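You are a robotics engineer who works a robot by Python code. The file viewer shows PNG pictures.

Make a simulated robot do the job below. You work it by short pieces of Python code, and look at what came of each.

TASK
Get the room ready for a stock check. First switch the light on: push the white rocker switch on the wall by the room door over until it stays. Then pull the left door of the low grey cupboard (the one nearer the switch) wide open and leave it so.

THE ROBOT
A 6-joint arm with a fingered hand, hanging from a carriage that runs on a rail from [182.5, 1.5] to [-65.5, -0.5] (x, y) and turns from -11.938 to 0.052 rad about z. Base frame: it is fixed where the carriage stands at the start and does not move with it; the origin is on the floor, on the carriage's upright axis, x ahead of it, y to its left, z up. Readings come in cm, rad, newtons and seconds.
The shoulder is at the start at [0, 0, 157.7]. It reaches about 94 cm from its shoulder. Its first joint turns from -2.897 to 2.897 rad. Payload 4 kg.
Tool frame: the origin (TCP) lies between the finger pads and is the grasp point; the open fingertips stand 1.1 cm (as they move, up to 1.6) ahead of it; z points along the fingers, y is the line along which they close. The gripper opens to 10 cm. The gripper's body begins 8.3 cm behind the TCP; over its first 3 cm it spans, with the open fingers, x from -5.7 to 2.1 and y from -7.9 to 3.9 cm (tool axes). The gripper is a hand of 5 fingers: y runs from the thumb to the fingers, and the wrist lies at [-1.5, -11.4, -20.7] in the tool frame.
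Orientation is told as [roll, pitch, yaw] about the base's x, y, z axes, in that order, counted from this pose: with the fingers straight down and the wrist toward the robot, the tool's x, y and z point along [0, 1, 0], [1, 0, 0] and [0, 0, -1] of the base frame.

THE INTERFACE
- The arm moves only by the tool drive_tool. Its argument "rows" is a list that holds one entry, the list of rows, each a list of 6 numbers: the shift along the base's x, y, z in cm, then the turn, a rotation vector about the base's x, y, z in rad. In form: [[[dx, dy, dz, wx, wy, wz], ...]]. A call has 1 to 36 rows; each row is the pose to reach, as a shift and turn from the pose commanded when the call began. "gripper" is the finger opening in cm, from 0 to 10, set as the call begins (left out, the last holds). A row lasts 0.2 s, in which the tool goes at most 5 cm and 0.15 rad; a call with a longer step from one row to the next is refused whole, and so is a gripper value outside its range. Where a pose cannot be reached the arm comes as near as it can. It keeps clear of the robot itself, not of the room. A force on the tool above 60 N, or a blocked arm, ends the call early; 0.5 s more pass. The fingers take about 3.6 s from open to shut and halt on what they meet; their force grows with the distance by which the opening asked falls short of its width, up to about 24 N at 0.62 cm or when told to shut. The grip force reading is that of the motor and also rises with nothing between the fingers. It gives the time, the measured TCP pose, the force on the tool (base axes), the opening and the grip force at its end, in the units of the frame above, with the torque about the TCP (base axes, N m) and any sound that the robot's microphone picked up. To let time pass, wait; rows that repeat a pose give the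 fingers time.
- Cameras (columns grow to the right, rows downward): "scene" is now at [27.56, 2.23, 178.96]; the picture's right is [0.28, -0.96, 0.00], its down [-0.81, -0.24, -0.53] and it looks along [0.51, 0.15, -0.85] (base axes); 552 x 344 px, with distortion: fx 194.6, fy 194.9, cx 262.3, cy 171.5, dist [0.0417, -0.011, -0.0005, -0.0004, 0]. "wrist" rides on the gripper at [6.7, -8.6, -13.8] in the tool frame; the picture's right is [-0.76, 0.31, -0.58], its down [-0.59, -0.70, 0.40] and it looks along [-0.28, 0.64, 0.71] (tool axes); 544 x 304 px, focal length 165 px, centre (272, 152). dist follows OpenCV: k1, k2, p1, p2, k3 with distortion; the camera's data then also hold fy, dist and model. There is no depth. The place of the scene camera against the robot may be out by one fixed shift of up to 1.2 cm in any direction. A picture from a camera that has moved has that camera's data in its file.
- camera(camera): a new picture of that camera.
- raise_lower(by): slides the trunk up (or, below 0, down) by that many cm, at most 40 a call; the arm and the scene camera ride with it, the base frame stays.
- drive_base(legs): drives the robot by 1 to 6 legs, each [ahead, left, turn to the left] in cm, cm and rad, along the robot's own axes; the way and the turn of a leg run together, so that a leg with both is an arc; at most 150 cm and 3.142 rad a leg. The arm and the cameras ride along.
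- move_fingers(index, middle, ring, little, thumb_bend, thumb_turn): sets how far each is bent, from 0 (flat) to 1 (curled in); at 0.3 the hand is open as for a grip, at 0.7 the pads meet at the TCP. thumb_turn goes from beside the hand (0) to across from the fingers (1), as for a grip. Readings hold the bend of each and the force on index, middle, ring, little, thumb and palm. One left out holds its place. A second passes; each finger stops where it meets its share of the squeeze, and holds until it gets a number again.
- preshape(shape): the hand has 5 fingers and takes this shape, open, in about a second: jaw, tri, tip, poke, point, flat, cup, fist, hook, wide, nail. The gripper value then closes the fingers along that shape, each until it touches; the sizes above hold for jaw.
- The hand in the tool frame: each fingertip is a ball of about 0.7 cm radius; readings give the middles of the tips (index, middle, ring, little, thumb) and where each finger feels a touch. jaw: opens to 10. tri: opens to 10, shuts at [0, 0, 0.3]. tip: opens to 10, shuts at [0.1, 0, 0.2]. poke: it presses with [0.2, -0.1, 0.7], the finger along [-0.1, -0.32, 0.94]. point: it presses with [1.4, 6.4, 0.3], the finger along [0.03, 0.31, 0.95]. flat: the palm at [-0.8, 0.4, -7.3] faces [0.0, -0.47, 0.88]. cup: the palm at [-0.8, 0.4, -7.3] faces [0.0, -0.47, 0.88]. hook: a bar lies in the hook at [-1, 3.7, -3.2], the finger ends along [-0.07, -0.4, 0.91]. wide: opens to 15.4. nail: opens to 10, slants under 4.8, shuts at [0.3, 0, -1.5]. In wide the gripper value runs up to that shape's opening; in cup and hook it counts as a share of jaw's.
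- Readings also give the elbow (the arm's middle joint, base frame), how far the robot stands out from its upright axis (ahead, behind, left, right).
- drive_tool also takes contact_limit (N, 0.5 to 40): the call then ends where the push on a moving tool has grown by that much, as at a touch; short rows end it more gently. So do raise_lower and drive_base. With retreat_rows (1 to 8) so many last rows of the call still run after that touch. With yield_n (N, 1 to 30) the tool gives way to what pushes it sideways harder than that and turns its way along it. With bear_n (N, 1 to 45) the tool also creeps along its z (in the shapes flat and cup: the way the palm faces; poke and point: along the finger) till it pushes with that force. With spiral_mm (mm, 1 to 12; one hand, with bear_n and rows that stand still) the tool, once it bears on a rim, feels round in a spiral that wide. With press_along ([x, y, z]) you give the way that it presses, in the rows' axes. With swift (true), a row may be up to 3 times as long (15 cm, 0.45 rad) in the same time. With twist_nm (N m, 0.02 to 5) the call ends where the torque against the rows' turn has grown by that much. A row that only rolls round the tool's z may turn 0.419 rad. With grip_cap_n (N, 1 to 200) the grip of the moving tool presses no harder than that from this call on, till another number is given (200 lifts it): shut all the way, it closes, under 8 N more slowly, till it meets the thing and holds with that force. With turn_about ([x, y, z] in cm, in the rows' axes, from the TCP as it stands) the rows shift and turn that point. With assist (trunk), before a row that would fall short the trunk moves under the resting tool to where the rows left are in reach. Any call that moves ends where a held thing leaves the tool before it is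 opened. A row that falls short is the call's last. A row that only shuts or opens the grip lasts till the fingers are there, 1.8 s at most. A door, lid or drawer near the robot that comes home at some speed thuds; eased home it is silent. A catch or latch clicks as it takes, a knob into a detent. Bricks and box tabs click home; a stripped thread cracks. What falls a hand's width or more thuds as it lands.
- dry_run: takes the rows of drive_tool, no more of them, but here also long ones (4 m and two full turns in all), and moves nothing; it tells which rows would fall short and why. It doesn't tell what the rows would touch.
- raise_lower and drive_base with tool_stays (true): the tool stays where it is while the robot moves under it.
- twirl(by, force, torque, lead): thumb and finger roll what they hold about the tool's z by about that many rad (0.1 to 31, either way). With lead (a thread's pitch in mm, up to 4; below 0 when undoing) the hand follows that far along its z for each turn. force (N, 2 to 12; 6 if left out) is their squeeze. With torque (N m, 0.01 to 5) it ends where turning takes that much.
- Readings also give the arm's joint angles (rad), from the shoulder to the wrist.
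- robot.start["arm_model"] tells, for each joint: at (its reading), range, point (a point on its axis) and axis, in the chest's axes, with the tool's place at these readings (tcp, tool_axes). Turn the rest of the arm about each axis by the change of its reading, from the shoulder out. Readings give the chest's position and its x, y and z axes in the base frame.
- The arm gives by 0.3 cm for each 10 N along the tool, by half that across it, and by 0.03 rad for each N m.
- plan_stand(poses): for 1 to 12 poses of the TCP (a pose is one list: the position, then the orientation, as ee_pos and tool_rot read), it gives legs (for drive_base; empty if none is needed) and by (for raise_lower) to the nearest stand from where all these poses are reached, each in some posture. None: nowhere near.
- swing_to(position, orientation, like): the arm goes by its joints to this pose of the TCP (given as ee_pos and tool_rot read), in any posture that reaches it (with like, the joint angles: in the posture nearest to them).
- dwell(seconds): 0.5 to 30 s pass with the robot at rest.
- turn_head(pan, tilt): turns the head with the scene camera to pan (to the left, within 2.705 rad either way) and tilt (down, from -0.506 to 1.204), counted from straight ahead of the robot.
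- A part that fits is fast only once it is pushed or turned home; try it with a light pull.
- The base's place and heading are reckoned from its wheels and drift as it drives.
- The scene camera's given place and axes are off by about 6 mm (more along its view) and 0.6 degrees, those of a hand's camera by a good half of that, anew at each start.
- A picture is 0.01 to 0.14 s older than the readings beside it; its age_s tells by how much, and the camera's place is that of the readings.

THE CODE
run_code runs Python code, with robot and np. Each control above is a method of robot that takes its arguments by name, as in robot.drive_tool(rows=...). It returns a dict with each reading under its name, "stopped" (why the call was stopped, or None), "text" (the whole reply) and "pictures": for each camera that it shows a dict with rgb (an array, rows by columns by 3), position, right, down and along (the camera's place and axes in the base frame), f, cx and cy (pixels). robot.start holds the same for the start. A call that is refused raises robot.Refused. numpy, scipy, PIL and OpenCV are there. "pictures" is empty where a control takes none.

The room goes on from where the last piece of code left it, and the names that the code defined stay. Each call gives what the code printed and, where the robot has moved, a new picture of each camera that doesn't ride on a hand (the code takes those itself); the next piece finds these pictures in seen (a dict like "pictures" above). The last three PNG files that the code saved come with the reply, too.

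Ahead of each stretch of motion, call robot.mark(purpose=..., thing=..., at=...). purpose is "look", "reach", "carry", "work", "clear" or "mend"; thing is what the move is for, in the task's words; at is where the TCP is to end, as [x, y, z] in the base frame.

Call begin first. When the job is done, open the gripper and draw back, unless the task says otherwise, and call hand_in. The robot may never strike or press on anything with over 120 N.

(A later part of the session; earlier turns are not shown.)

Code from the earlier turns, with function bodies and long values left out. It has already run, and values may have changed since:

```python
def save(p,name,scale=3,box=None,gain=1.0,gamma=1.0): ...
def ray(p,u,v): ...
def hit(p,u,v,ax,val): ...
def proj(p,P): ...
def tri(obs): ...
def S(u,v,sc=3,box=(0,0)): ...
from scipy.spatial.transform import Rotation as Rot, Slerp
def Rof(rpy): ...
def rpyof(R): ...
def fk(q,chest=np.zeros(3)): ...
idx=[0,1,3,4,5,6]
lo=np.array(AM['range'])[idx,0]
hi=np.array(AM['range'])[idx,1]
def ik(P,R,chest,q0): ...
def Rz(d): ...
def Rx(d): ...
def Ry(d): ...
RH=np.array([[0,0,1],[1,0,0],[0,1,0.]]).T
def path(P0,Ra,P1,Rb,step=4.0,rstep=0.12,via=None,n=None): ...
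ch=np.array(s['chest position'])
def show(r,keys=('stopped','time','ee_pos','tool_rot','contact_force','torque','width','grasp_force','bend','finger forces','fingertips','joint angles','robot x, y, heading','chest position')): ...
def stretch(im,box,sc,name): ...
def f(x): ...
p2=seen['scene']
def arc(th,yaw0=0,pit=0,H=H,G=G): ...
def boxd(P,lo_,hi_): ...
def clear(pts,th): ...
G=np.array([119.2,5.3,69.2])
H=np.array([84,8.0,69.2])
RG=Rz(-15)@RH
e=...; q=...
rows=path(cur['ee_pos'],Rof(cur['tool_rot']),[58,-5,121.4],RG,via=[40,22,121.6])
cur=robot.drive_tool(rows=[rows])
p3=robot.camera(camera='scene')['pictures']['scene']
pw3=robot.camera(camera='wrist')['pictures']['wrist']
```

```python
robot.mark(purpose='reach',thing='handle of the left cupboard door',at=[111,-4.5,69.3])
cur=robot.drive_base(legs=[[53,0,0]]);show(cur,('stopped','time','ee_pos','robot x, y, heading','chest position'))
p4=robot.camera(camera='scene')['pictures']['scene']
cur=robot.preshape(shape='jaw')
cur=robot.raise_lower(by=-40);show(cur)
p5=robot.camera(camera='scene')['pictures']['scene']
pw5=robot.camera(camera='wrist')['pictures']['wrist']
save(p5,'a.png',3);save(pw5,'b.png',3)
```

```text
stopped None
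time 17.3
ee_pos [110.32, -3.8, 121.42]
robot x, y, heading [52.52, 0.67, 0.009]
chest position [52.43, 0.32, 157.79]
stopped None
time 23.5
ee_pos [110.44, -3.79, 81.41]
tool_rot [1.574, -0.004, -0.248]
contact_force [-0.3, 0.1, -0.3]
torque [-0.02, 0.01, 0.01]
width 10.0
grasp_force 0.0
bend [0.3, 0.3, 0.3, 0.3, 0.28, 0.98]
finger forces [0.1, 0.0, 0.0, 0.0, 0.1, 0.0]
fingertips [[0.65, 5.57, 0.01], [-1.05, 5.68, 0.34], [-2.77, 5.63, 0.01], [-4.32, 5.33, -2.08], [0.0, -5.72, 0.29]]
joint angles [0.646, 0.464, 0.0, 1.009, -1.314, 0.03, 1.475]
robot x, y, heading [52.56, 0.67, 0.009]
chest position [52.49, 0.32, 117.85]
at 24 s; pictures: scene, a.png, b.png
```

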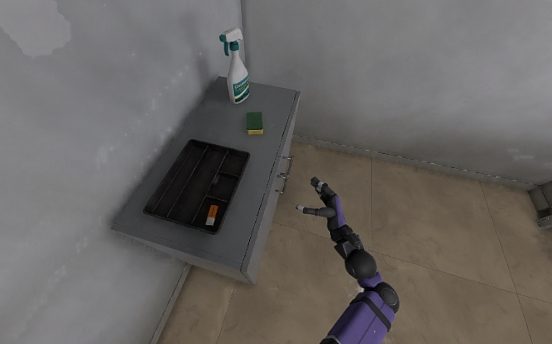

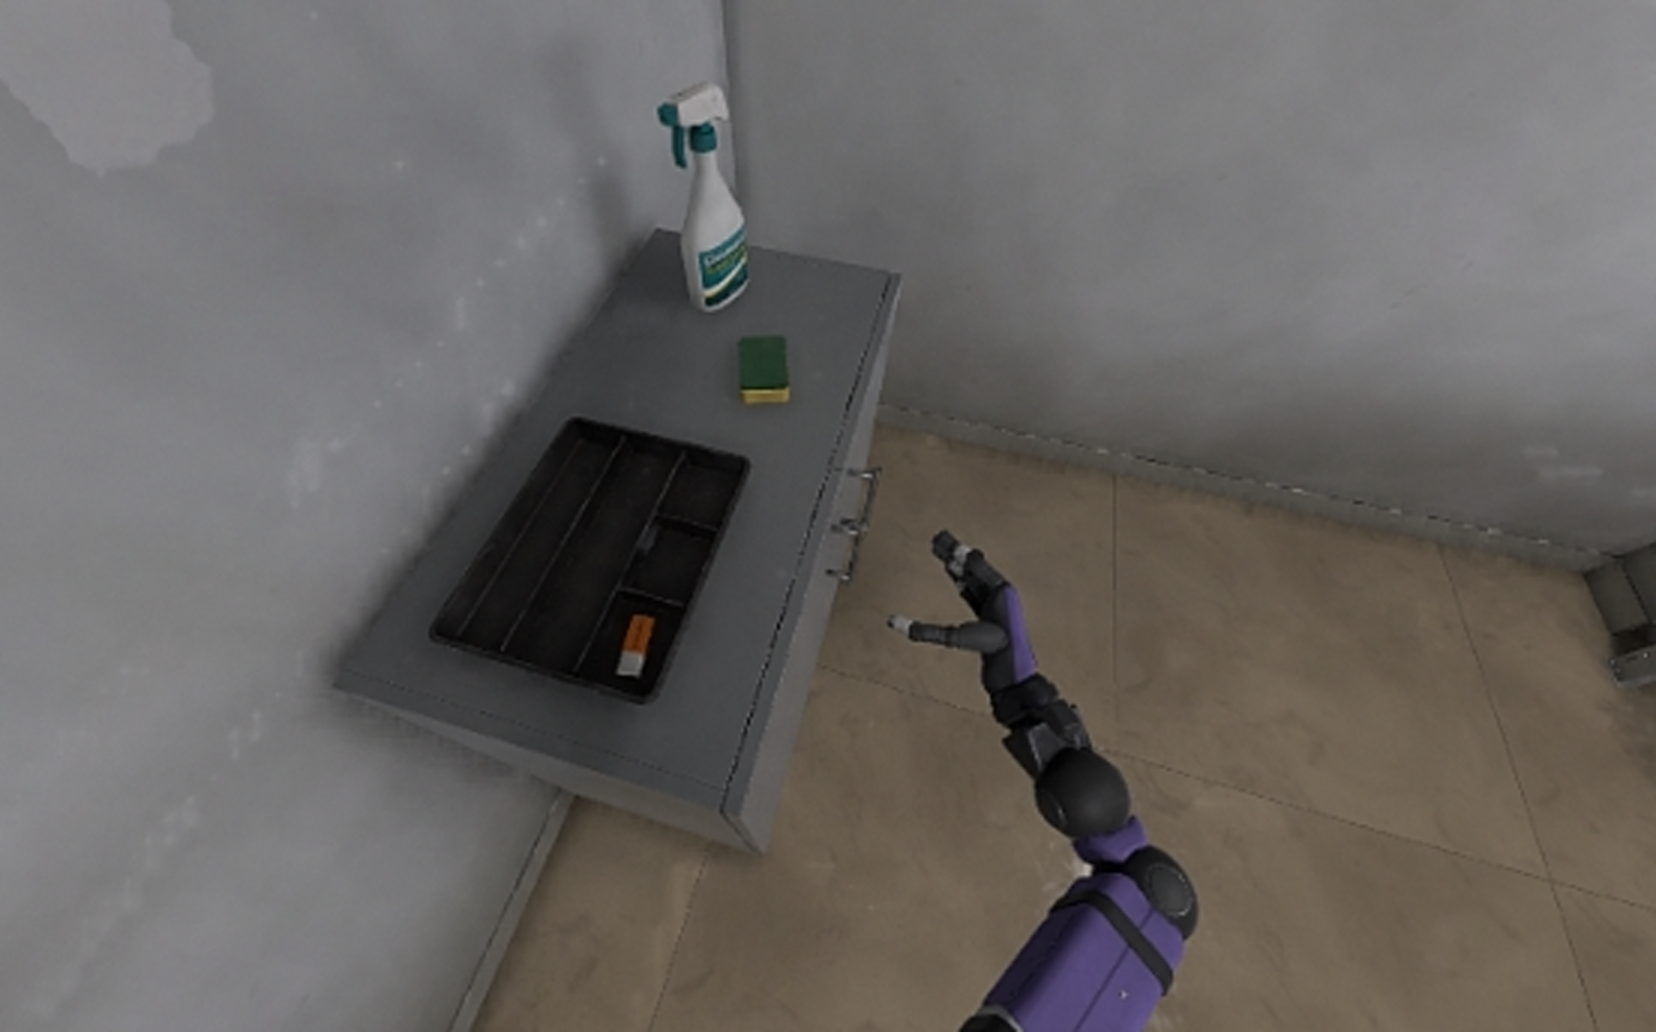

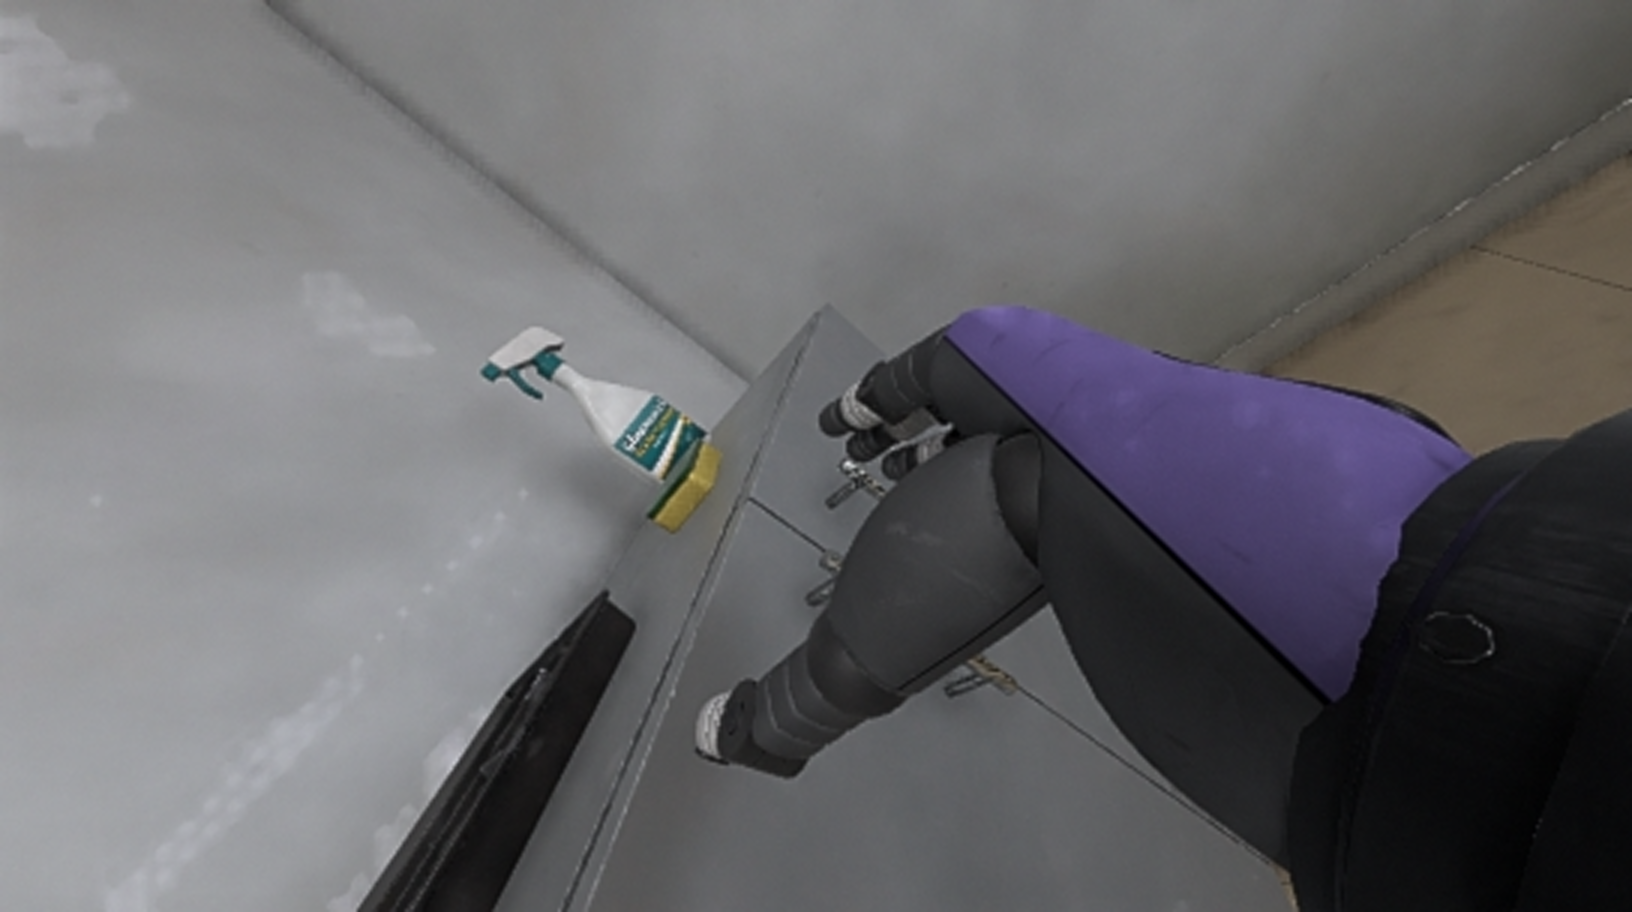

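```python
cur=robot.raise_lower(by=-12);show(cur,('stopped','time','ee_pos','tool_rot','chest position','trunk travel left (down, up)'))
p6=robot.camera(camera='scene')['pictures']['scene']
pw6=robot.camera(camera='wrist')['pictures']['wrist']
save(pw5,'a.png',8,box=(230,130,360,250),gain=1.4);save(pw6,'b.png',6,box=(150,60,330,220),gain=1.4);save(p6,'c.png',3)
```

```text
stopped None
time 25.5
ee_pos [110.58, -3.92, 69.41]
tool_rot [1.572, -0.003, -0.25]
chest position [52.53, 0.47, 105.78]
trunk travel left (down, up) [-1.0, 59.0]
at 26 s; pictures: scene, a.png, b.png, c.png
```

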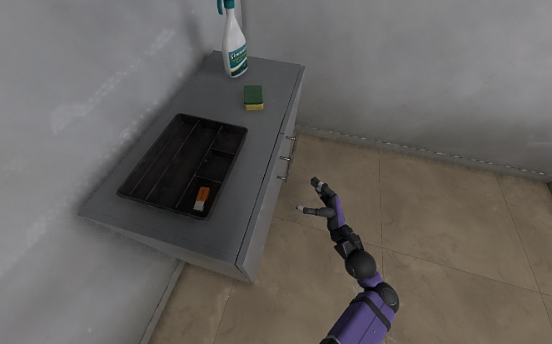

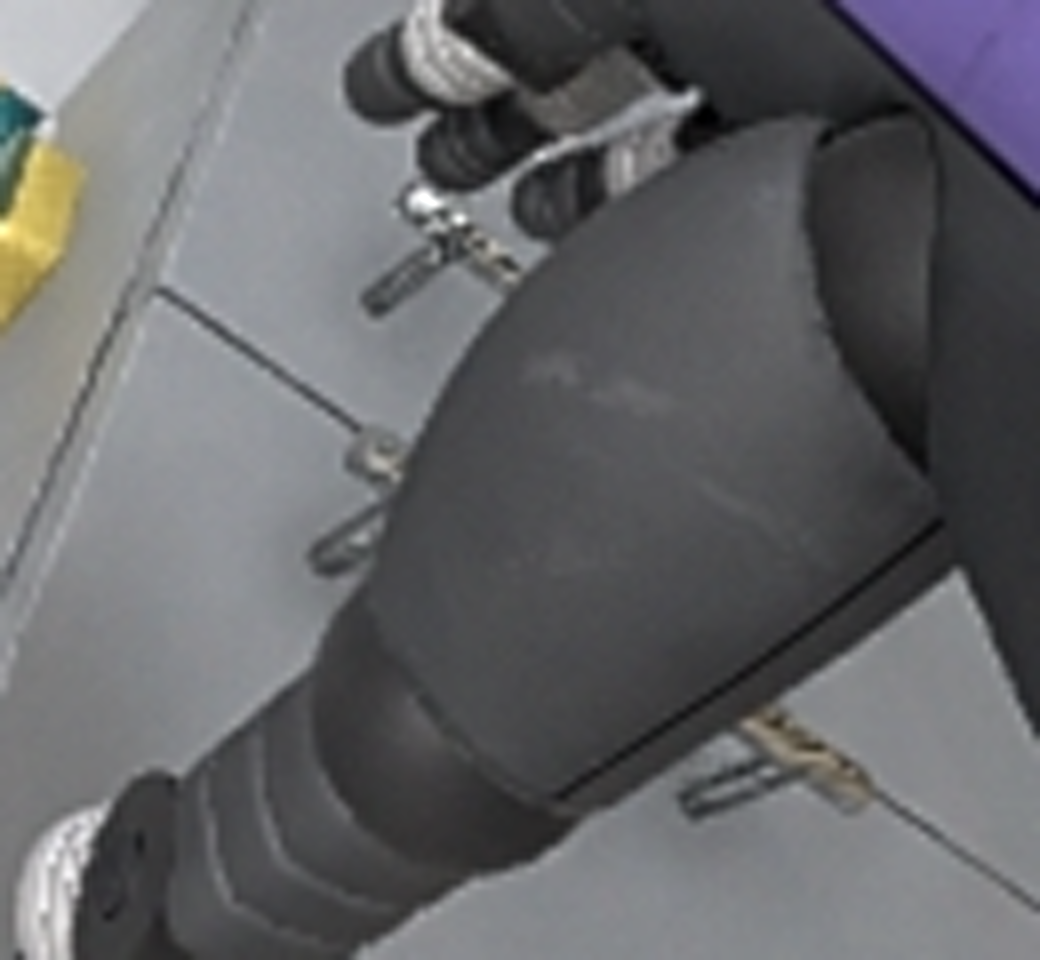

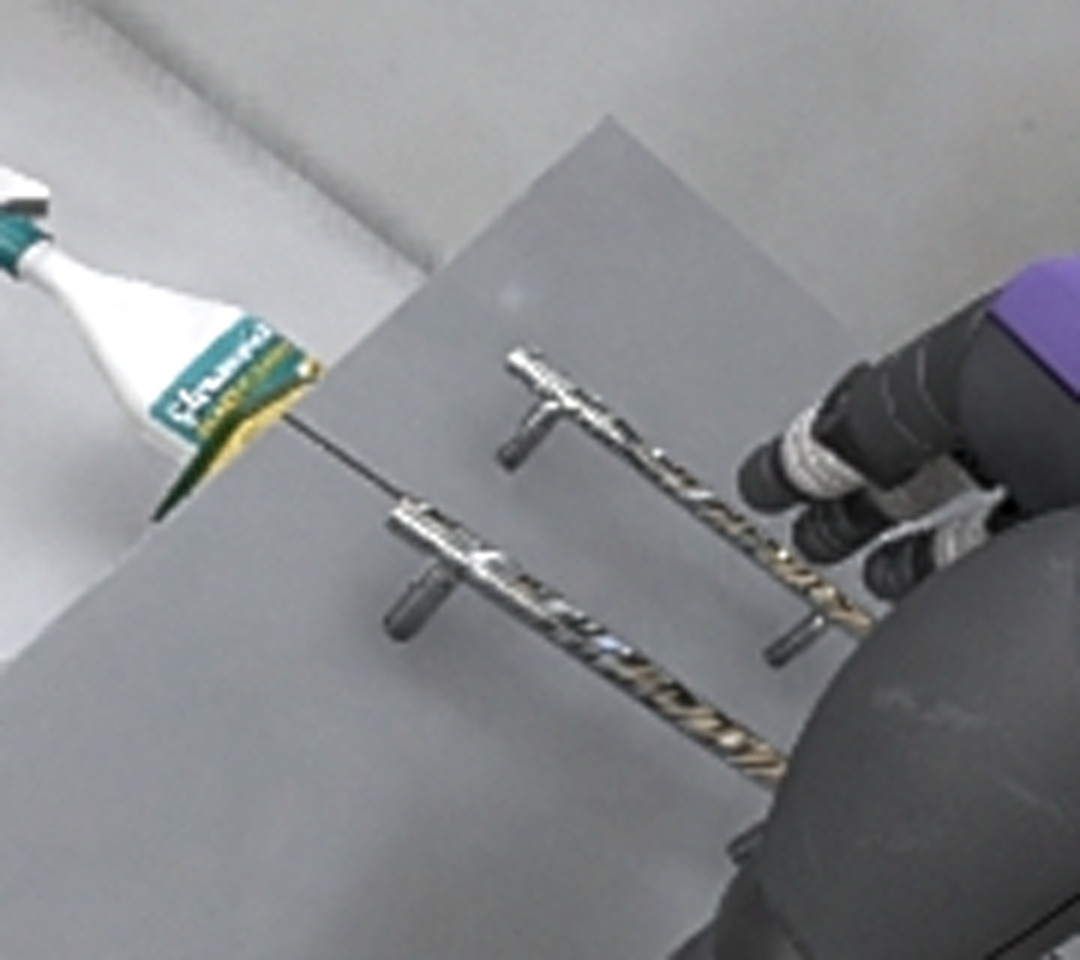

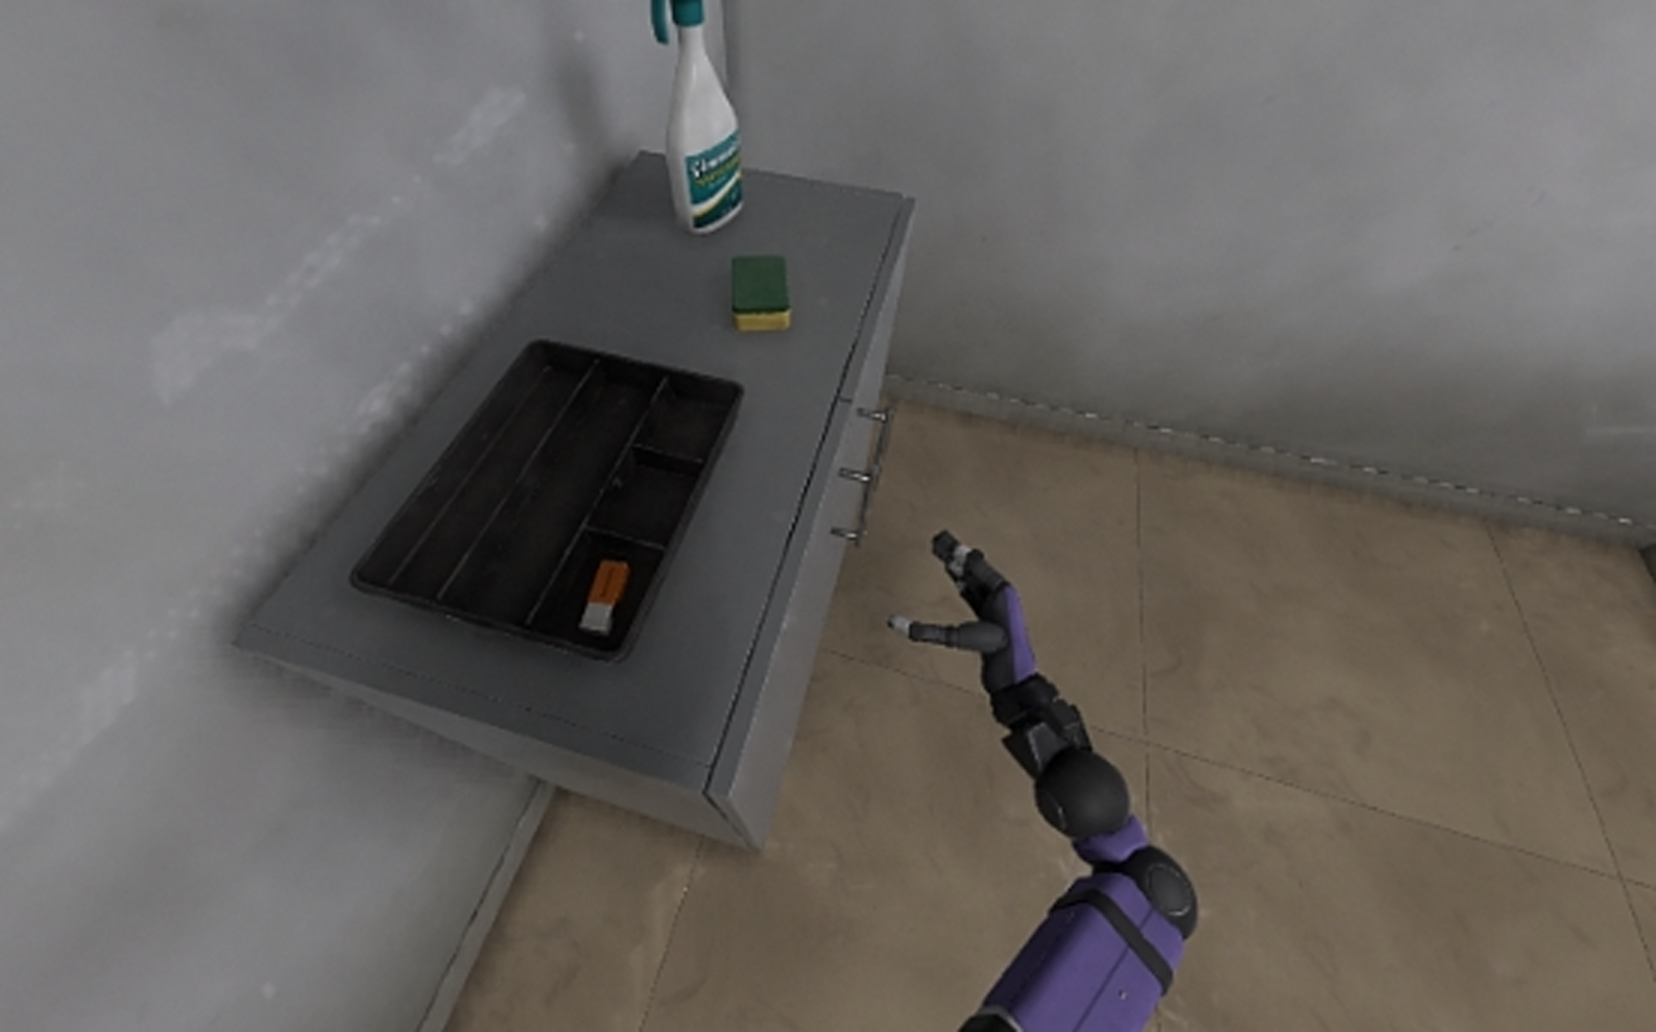

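```python
b5=(230,130);b6=(150,60)
for n,(a_,c_,d_) in dict(Ltop=((372,452),(402,512),(868,477)),Lpost=((325,560),(400,627),(840,471)),Rtop=((418,203),(514,358),(888,411)),Rpost=((375,304),(508,461),(858,411)),gap=((158,288),(284,415),(852,402))).items():
    o=[(pw5,*S(*a_,8,b5)),(pw6,*S(*c_,6,b6))]
    X,e=tri(o)
    print(n,X,e,tri(o+[(p6,*S(*d_))]),hit(p6,*S(*d_),2,X[2]))
print('far corner',tri([(pw5,*S(828,303)),(pw6,*S(609,114,6,b6))]))
print('Lbot post',hit(pw5,*S(688,803,8,b5),1,8.3))
for n,uv in dict(hinge_in=(706,793),hinge_out=(725,799),gap=(852,402),far=(914,198),back=(233,643)).items(): print(n,hit(p6,*S(*uv),2,80.3))
Rc=Rof(cur['tool_rot']);tips=np.array(cur['ee_pos'])+np.array(cur['fingertips'])@Rc.T
print(tips)
print((proj(pw6,tips)+.5-b6)*6,(proj(pw6,tips)+.5)*3, (proj(p6,tips)+.5)*3)
print('thumb',hit(p6,*S(897,623),2,69.4),'index',hit(p6,*S(941,541),2,70))
```

```text
Ltop [118.25   3.09  76.09] [0.08, 0.08] (array([119.36,   4.78,  75.47]), [0.61, 0.73, 1.03]) [118.03   5.49  76.09]
Lpost [118.56   7.07  74.2 ] [0.05, 0.05] (array([119.77,   8.59,  73.71]), [0.41, 0.37, 0.25]) [119.34   8.77  74.2 ]
Rtop [126.84   2.81  76.29] [0.1, 0.1] (array([128.92,   4.64,  75.69]), [0.63, 0.69, 0.9]) [127.73   5.37  76.29]
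Rpost [127.78   7.06  74.29] [0.06, 0.06] (array([129.39,   8.57,  73.77]), [0.41, 0.44, 0.48]) [128.56   8.9   74.29]
gap [123.29   7.4   80.58] [0.06, 0.06] (array([124.39,   8.73,  80.42]), [0.37, 0.43, 0.51]) [123.83   9.1   80.58]
far corner (array([161.47,   6.94,  80.89]), [0.05, 0.05])
Lbot post [119.71   8.3   59.97]
hinge_in [83.91 10.25 80.3 ]
hinge_out [83.94  8.81 80.3 ]
gap [124.1    9.14  80.3 ]
far [164.17   9.94  80.3 ]
back [83.47 50.92 80.3 ]
[[115.98  -5.29  70.08]
 [116.17  -5.    68.38]
 [116.05  -5.3   66.66]
 [115.24  -7.25  65.1 ]
 [105.11  -2.22  69.39]]
[[ 785.67  509.09]
 [ 836.02  559.49]
 [ 902.5   601.36]
 [1023.53  618.43]
 [ 584.69 1091.28]] [[842.83 434.54]
 [868.01 459.74]
 [901.25 480.68]
 [961.77 489.21]
 [742.35 725.64]] [[953.03 546.58]
 [947.14 551.83]
 [946.22 560.57]
 [958.85 576.96]
 [906.28 629.98]]
thumb [105.54  -1.22  69.4 ] index [116.3   -3.98  70.  ]
at 26 s; pictures: none, as the robot has not moved
```

```python
robot.mark(purpose='reach',thing='handle of the left cupboard door',at=[119.1,4.6,69.0])
Rc=Rof(cur['tool_rot'])
rows=path(cur['ee_pos'],Rc,[117.9,-0.2,69.0],Rc,via=[116.5,-3.9,69.2],n=7)
cur=robot.drive_tool(rows=[rows],gripper=4.0);show(cur)
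p7=robot.camera(camera='scene')['pictures']['scene']
pw7=robot.camera(camera='wrist')['pictures']['wrist']
save(pw7,'a.png',6,box=(150,60,330,260),gain=1.4);save(p7,'b.png',10,box=(260,120,350,220),gain=1.5)
```

```text
stopped None
time 27.4
ee_pos [117.82, -0.25, 69.07]
tool_rot [1.574, -0.004, -0.247]
contact_force [0.6, 0.8, 0.4]
torque [-0.01, 0.03, 0.0]
width 3.89
grasp_force 0.1
bend [0.55, 0.54, 0.54, 0.54, 0.55, 1.0]
finger forces [0.0, 0.0, 0.0, 0.1, 0.0, 0.0]
fingertips [[0.57, 2.58, 0.4], [-1.1, 2.77, 0.39], [-2.71, 2.76, 0.03], [-4.32, 2.99, -1.23], [0.04, -2.66, 0.34]]
joint angles [0.497, 0.677, 0.0, 0.599, -1.182, 0.119, 1.299]
robot x, y, heading [52.56, 0.67, 0.009]
chest position [52.51, 0.48, 105.78]
at 27 s; pictures: scene, a.png, b.png
```

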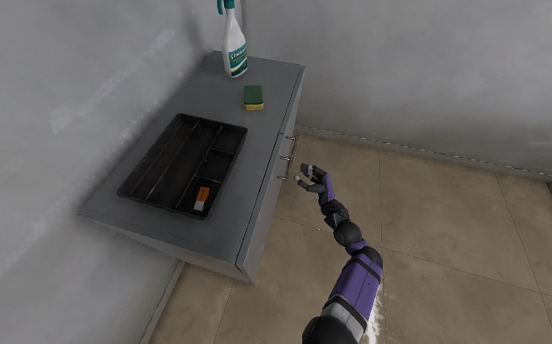

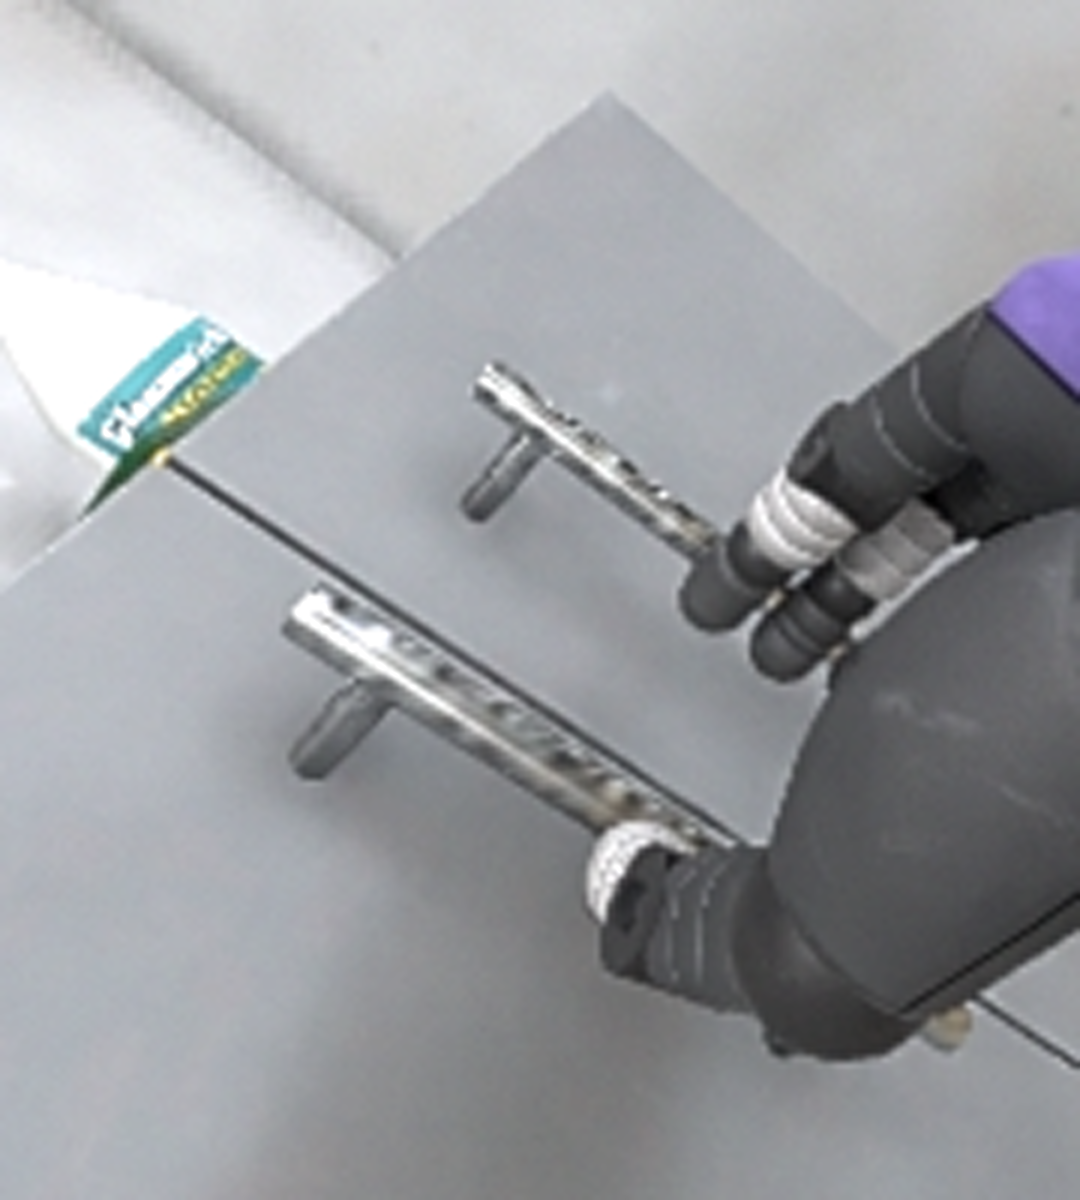

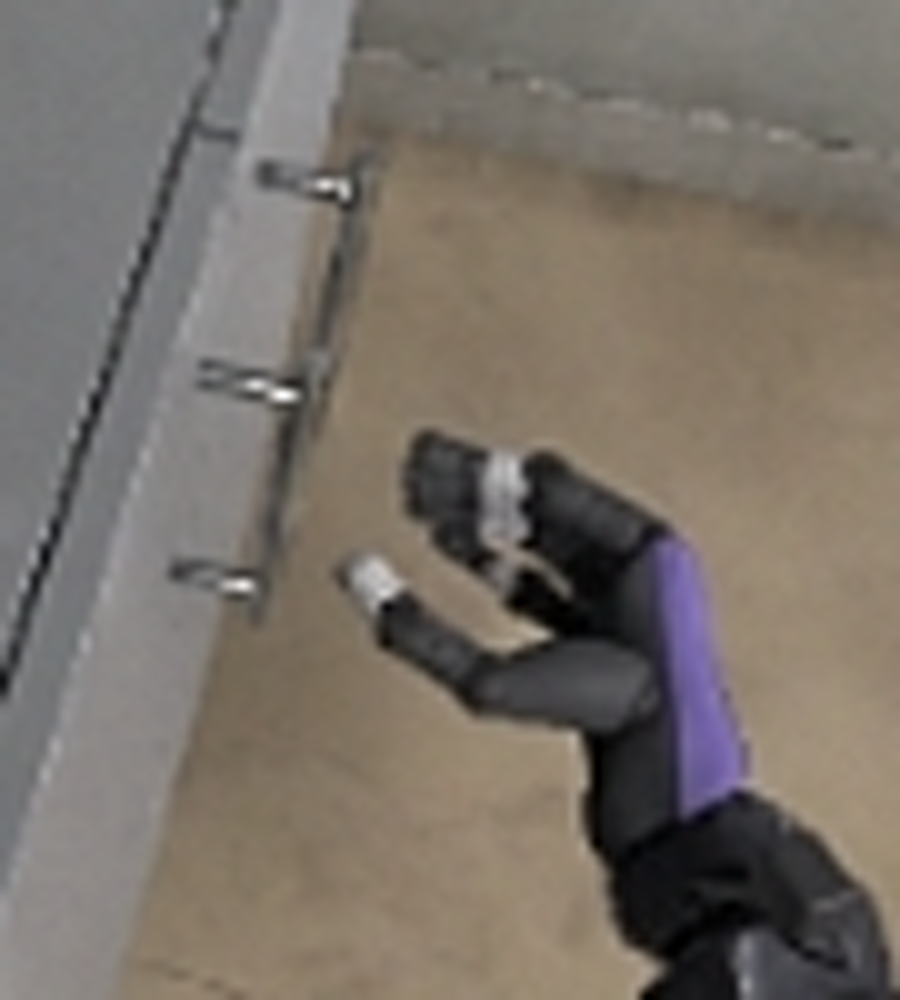

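```python
b7=(260,120)
for n,(a_,c_,d_,e_) in dict(Ltop=((372,452),(402,512),(305,610),(287,395)),Lpost=((325,560),(400,627),(311,762),(200,372)),Rtop=((418,203),(514,358),(486,381),(342,190)),Rpost=((375,304),(508,461),(475,508),(258,172)),gap=((158,288),(284,415),(167,460),(240,136))).items():
    o=[(pw5,*S(*a_,8,b5)),(pw6,*S(*c_,6,b6)),(pw7,*S(*d_,6,b6))]
    X,e=tri(o)
    print(n,X,e,tri(o[1:])[0],hit(p7,*S(*e_,10,b7),2,X[2]-.5))
Rc=Rof(cur['tool_rot']);tips=np.array(cur['ee_pos'])+np.array(cur['fingertips'])@Rc.T
print(tips)
print((proj(pw7,tips)+.5-b6)*6)
print('thumb',hit(p7,*S(362,577,10,b7),2,69.1),'index',hit(p7,*S(428,455,10,b7),2,69.6))
```

```text
Ltop [118.35   3.2   76.02] [0.09, 0.1, 0.08] [118.66   3.59  76.02] [118.2    5.72  75.52]
Lpost [118.52   7.11  74.15] [0.11, 0.05, 0.13] [118.06   6.58  74.18] [119.67   8.86  73.65]
Rtop [127.18   3.03  76.15] [0.11, 0.17, 0.14] [130.68   5.43  76.19] [127.25   5.86  75.65]
Rpost [127.87   7.15  74.24] [0.08, 0.07, 0.06] [128.17   7.44  74.22] [128.97   9.07  73.74]
gap [123.44   7.56  80.53] [0.08, 0.09, 0.09] [123.89   8.08  80.64] [124.53   9.26  80.03]
[[120.42  -0.49  69.65]
 [120.61  -0.55  67.98]
 [120.52  -0.89  66.37]
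 [120.44  -2.16  64.76]
 [115.32   0.73  69.1 ]]
[[726.98 628.24]
 [794.54 668.75]
 [865.39 708.2 ]
 [970.03 724.78]
 [652.11 894.11]]
thumb [116.17   1.86  69.1 ] index [121.49   0.66  69.6 ]
at 27 s; pictures: none, as the robot has not moved
```

```python
d=np.array([118.95,4.65,69.0])-np.array(cur['ee_pos'])
cur=robot.drive_tool(rows=[[list(map(float,np.r_[d*t,0,0,0])) for t in np.linspace(0.125,1,8)]],contact_limit=6)
show(cur,('stopped','ee_pos','contact_force','finger forces'))
if not cur['stopped']:
    cur=robot.drive_tool(rows=[[[0]*6]*2],gripper=0);print(cur['text'])
p8=robot.camera(camera='scene')['pictures']['scene']
pw8=robot.camera(camera='wrist')['pictures']['wrist']
save(pw8,'a.png',6,box=(150,60,330,260),gain=1.4);save(p8,'b.png',10,box=(260,120,350,220),gain=1.5)
```

```text
stopped None
ee_pos [118.86, 4.62, 68.88]
contact_force [-0.8, 0.2, 0.1]
finger forces [0.0, 0.0, 0.1, 0.0, 0.0, 0.0]
time: 32.6
ee_pos: [119.01, 4.83, 68.81]
tool_rot: [1.575, 0.002, -0.247]
contact_force: [6.6, 3.3, 0.2]
mean force: [1.44, 0.44, 0.09]
torque: [0.18, 0.09, 0.06]
width: 0.0
grasp_force: 23.6
shape: jaw
bend: [0.69, 0.72, 0.71, 0.61, 0.71, 1.0]
finger forces: [19.6, 6.1, 2.9, 0.1, 20.4, 0.1]
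fingertips: [[1.35, 0.65, 0.13], [-1.13, 0.31, 0.28], [-2.62, 0.61, 0.0], [-4.29, 2.01, -1.07], [0.13, -0.65, 0.29]]
touch: [[1.23, 0.49, -0.92], [-1.13, 0.38, -0.68], [-2.81, 0.36, -0.75], -, [0.08, -0.62, -0.71]]
joint angles: [0.394, 0.614, 0.0, 0.721, -1.075, 0.115, 1.368]
elbow: [75.1, -8.74, 77.57]
joints allow a turn about the tool's z of: [1.222, 0.0]
trunk travel left (down, up): [-1.0, 59.0]
robot x, y, heading: [52.57, 0.67, 0.009]
stands out: [69.8, 9.6, 9.4, 24.0]
chest position: [52.6, 0.51, 105.61]
chest axes: [[1.0, 0.0094, 0.0007], [-0.0094, 1.0, 0.0003], [-0.0007, -0.0004, 1.0]]
head pan, tilt: [0.286, 1.007]
at 33 s; pictures: scene, a.png, b.png
```

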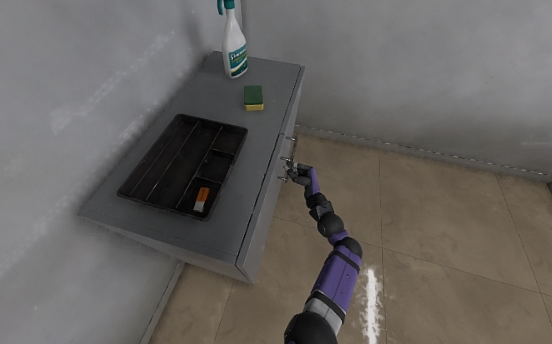

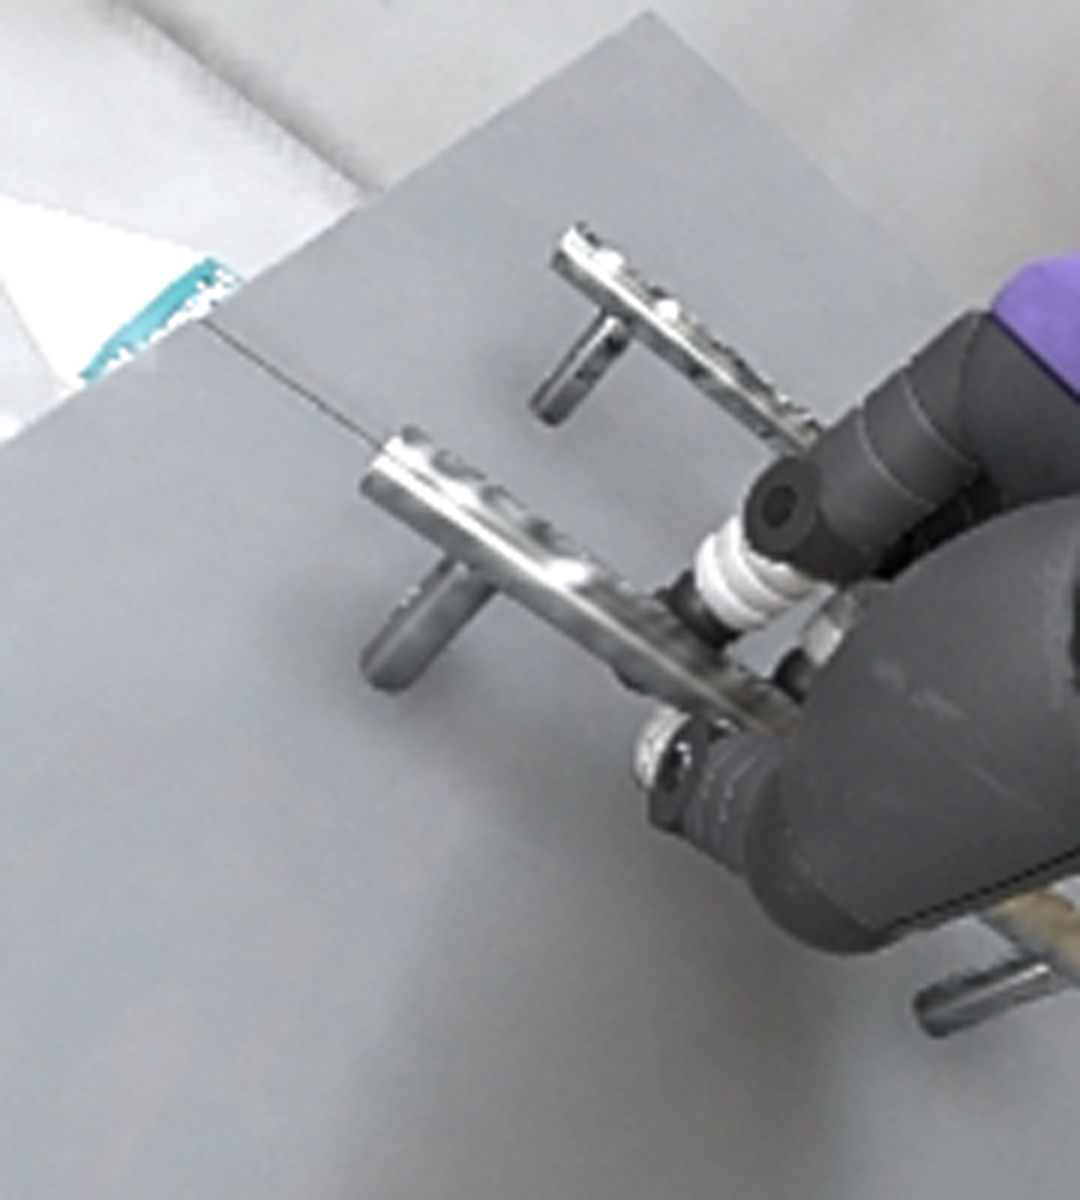

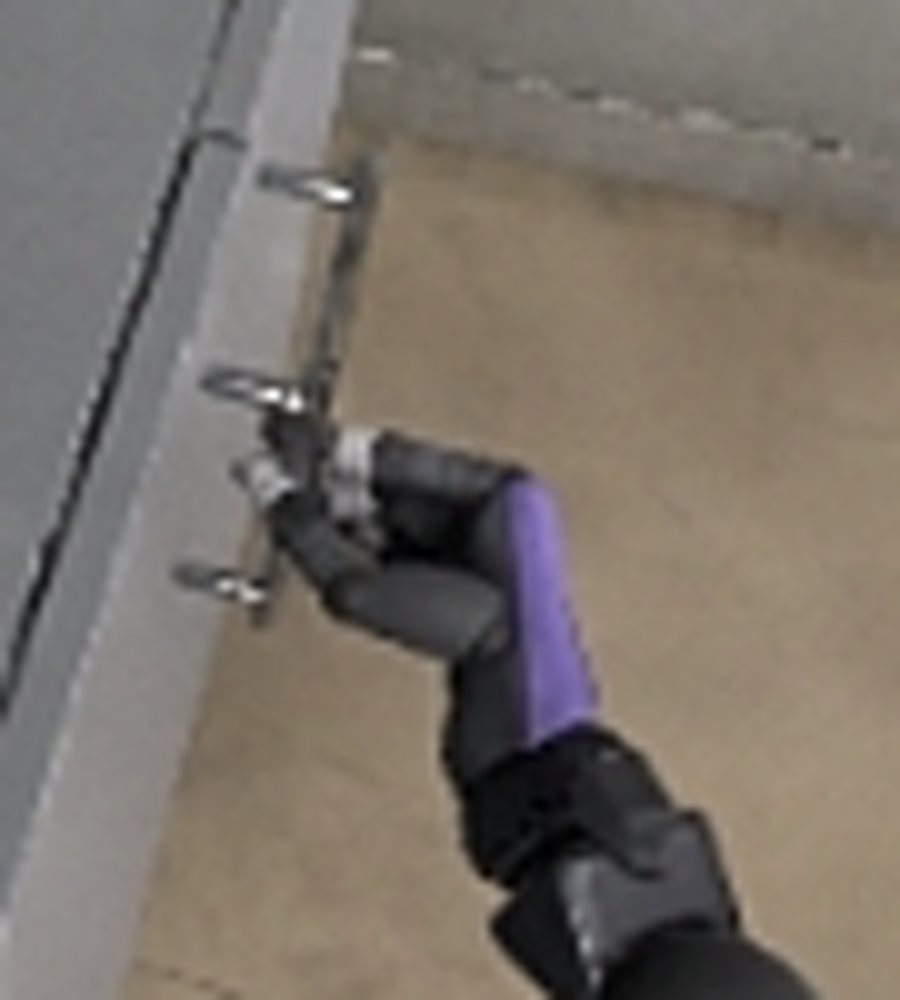

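```python
H=np.array([83.4,8.3,69.0]);G0=np.array(cur['ee_pos']);RG0=Rof(cur['tool_rot'])
def arcrows(P,angs,H):
    P=np.array(P,float)
    return [list(map(float,np.r_[H+Rz(-a)@(P-H)-P,0,0,-np.radians(a)])) for a in angs]
angs=np.cumsum([0.7,1.0,1.4,1.9]+[2.5]*16)
rows=arcrows(G0,angs,H)
print(robot.dry_run(rows=[arcrows(G0,np.arange(3,97,3),H)])['text'])
robot.mark(purpose='work',thing='left cupboard door',at=[float(x) for x in H+Rz(-92)@(G0-H)])
cur=robot.drive_tool(rows=[rows],yield_n=8);print(cur['text'])
v=np.array(cur['ee_pos'])-H;v0=G0-H
print('r',np.hypot(*v[:2]),np.hypot(*v0[:2]),'ang',np.degrees(np.arctan2(v0[1],v0[0])-np.arctan2(v[1],v[0])))
p9=robot.camera(camera='scene')['pictures']['scene']
pw9=robot.camera(camera='wrist')['pictures']['wrist']
save(pw9,'a.png',3);save(p9,'b.png',3)
```

```text
every row is in reach
fingertips at the last pose, as now bent (base frame): [[76.1, -27.5, 70.2], [76.3, -27.2, 67.8], [75.9, -27.4, 66.2], [74.4, -28.4, 64.6], [76.5, -26.3, 69.0]]
time: 37.1
ee_pos: [106.09, -19.85, 69.03]
tool_rot: [1.577, -0.011, -1.037]
contact_force: [2.4, -4.1, -0.8]
torque: [-0.07, -0.1, 0.06]
width: 0.08
grasp_force: 24.2
shape: jaw
bend: [0.69, 0.71, 0.7, 0.64, 0.7, 1.0]
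finger forces: [16.1, 6.4, 3.0, 0.0, 19.6, 0.0]
fingertips: [[0.35, 0.89, 0.12], [-1.12, 0.38, 0.4], [-2.73, 0.71, 0.12], [-4.15, 1.88, -1.06], [-0.07, -0.46, 0.08]]
touch: [[0.36, 0.72, -1.22], [-1.06, 0.52, -0.58], [-2.78, 0.58, -0.68], -, [-0.14, -0.46, -0.64]]
joint angles: [0.745, 0.026, 0.0, 1.618, -0.627, -0.049, 1.609]
elbow: [55.94, -2.61, 68.82]
joints allow a turn about the tool's z of: [1.047, -0.873]
trunk travel left (down, up): [-1.0, 59.0]
robot x, y, heading: [52.56, 0.67, 0.009]
stands out: [55.1, 10.0, 9.9, 28.7]
chest position: [52.6, 0.31, 105.63]
chest axes: [[1.0, 0.0093, 0.0005], [-0.0093, 1.0, -0.0006], [-0.0005, 0.0006, 1.0]]
head pan, tilt: [0.286, 1.007]
r 36.15603130875954 35.778666828153334 ang 45.56423925624454
at 37 s; pictures: scene, a.png, b.png
```

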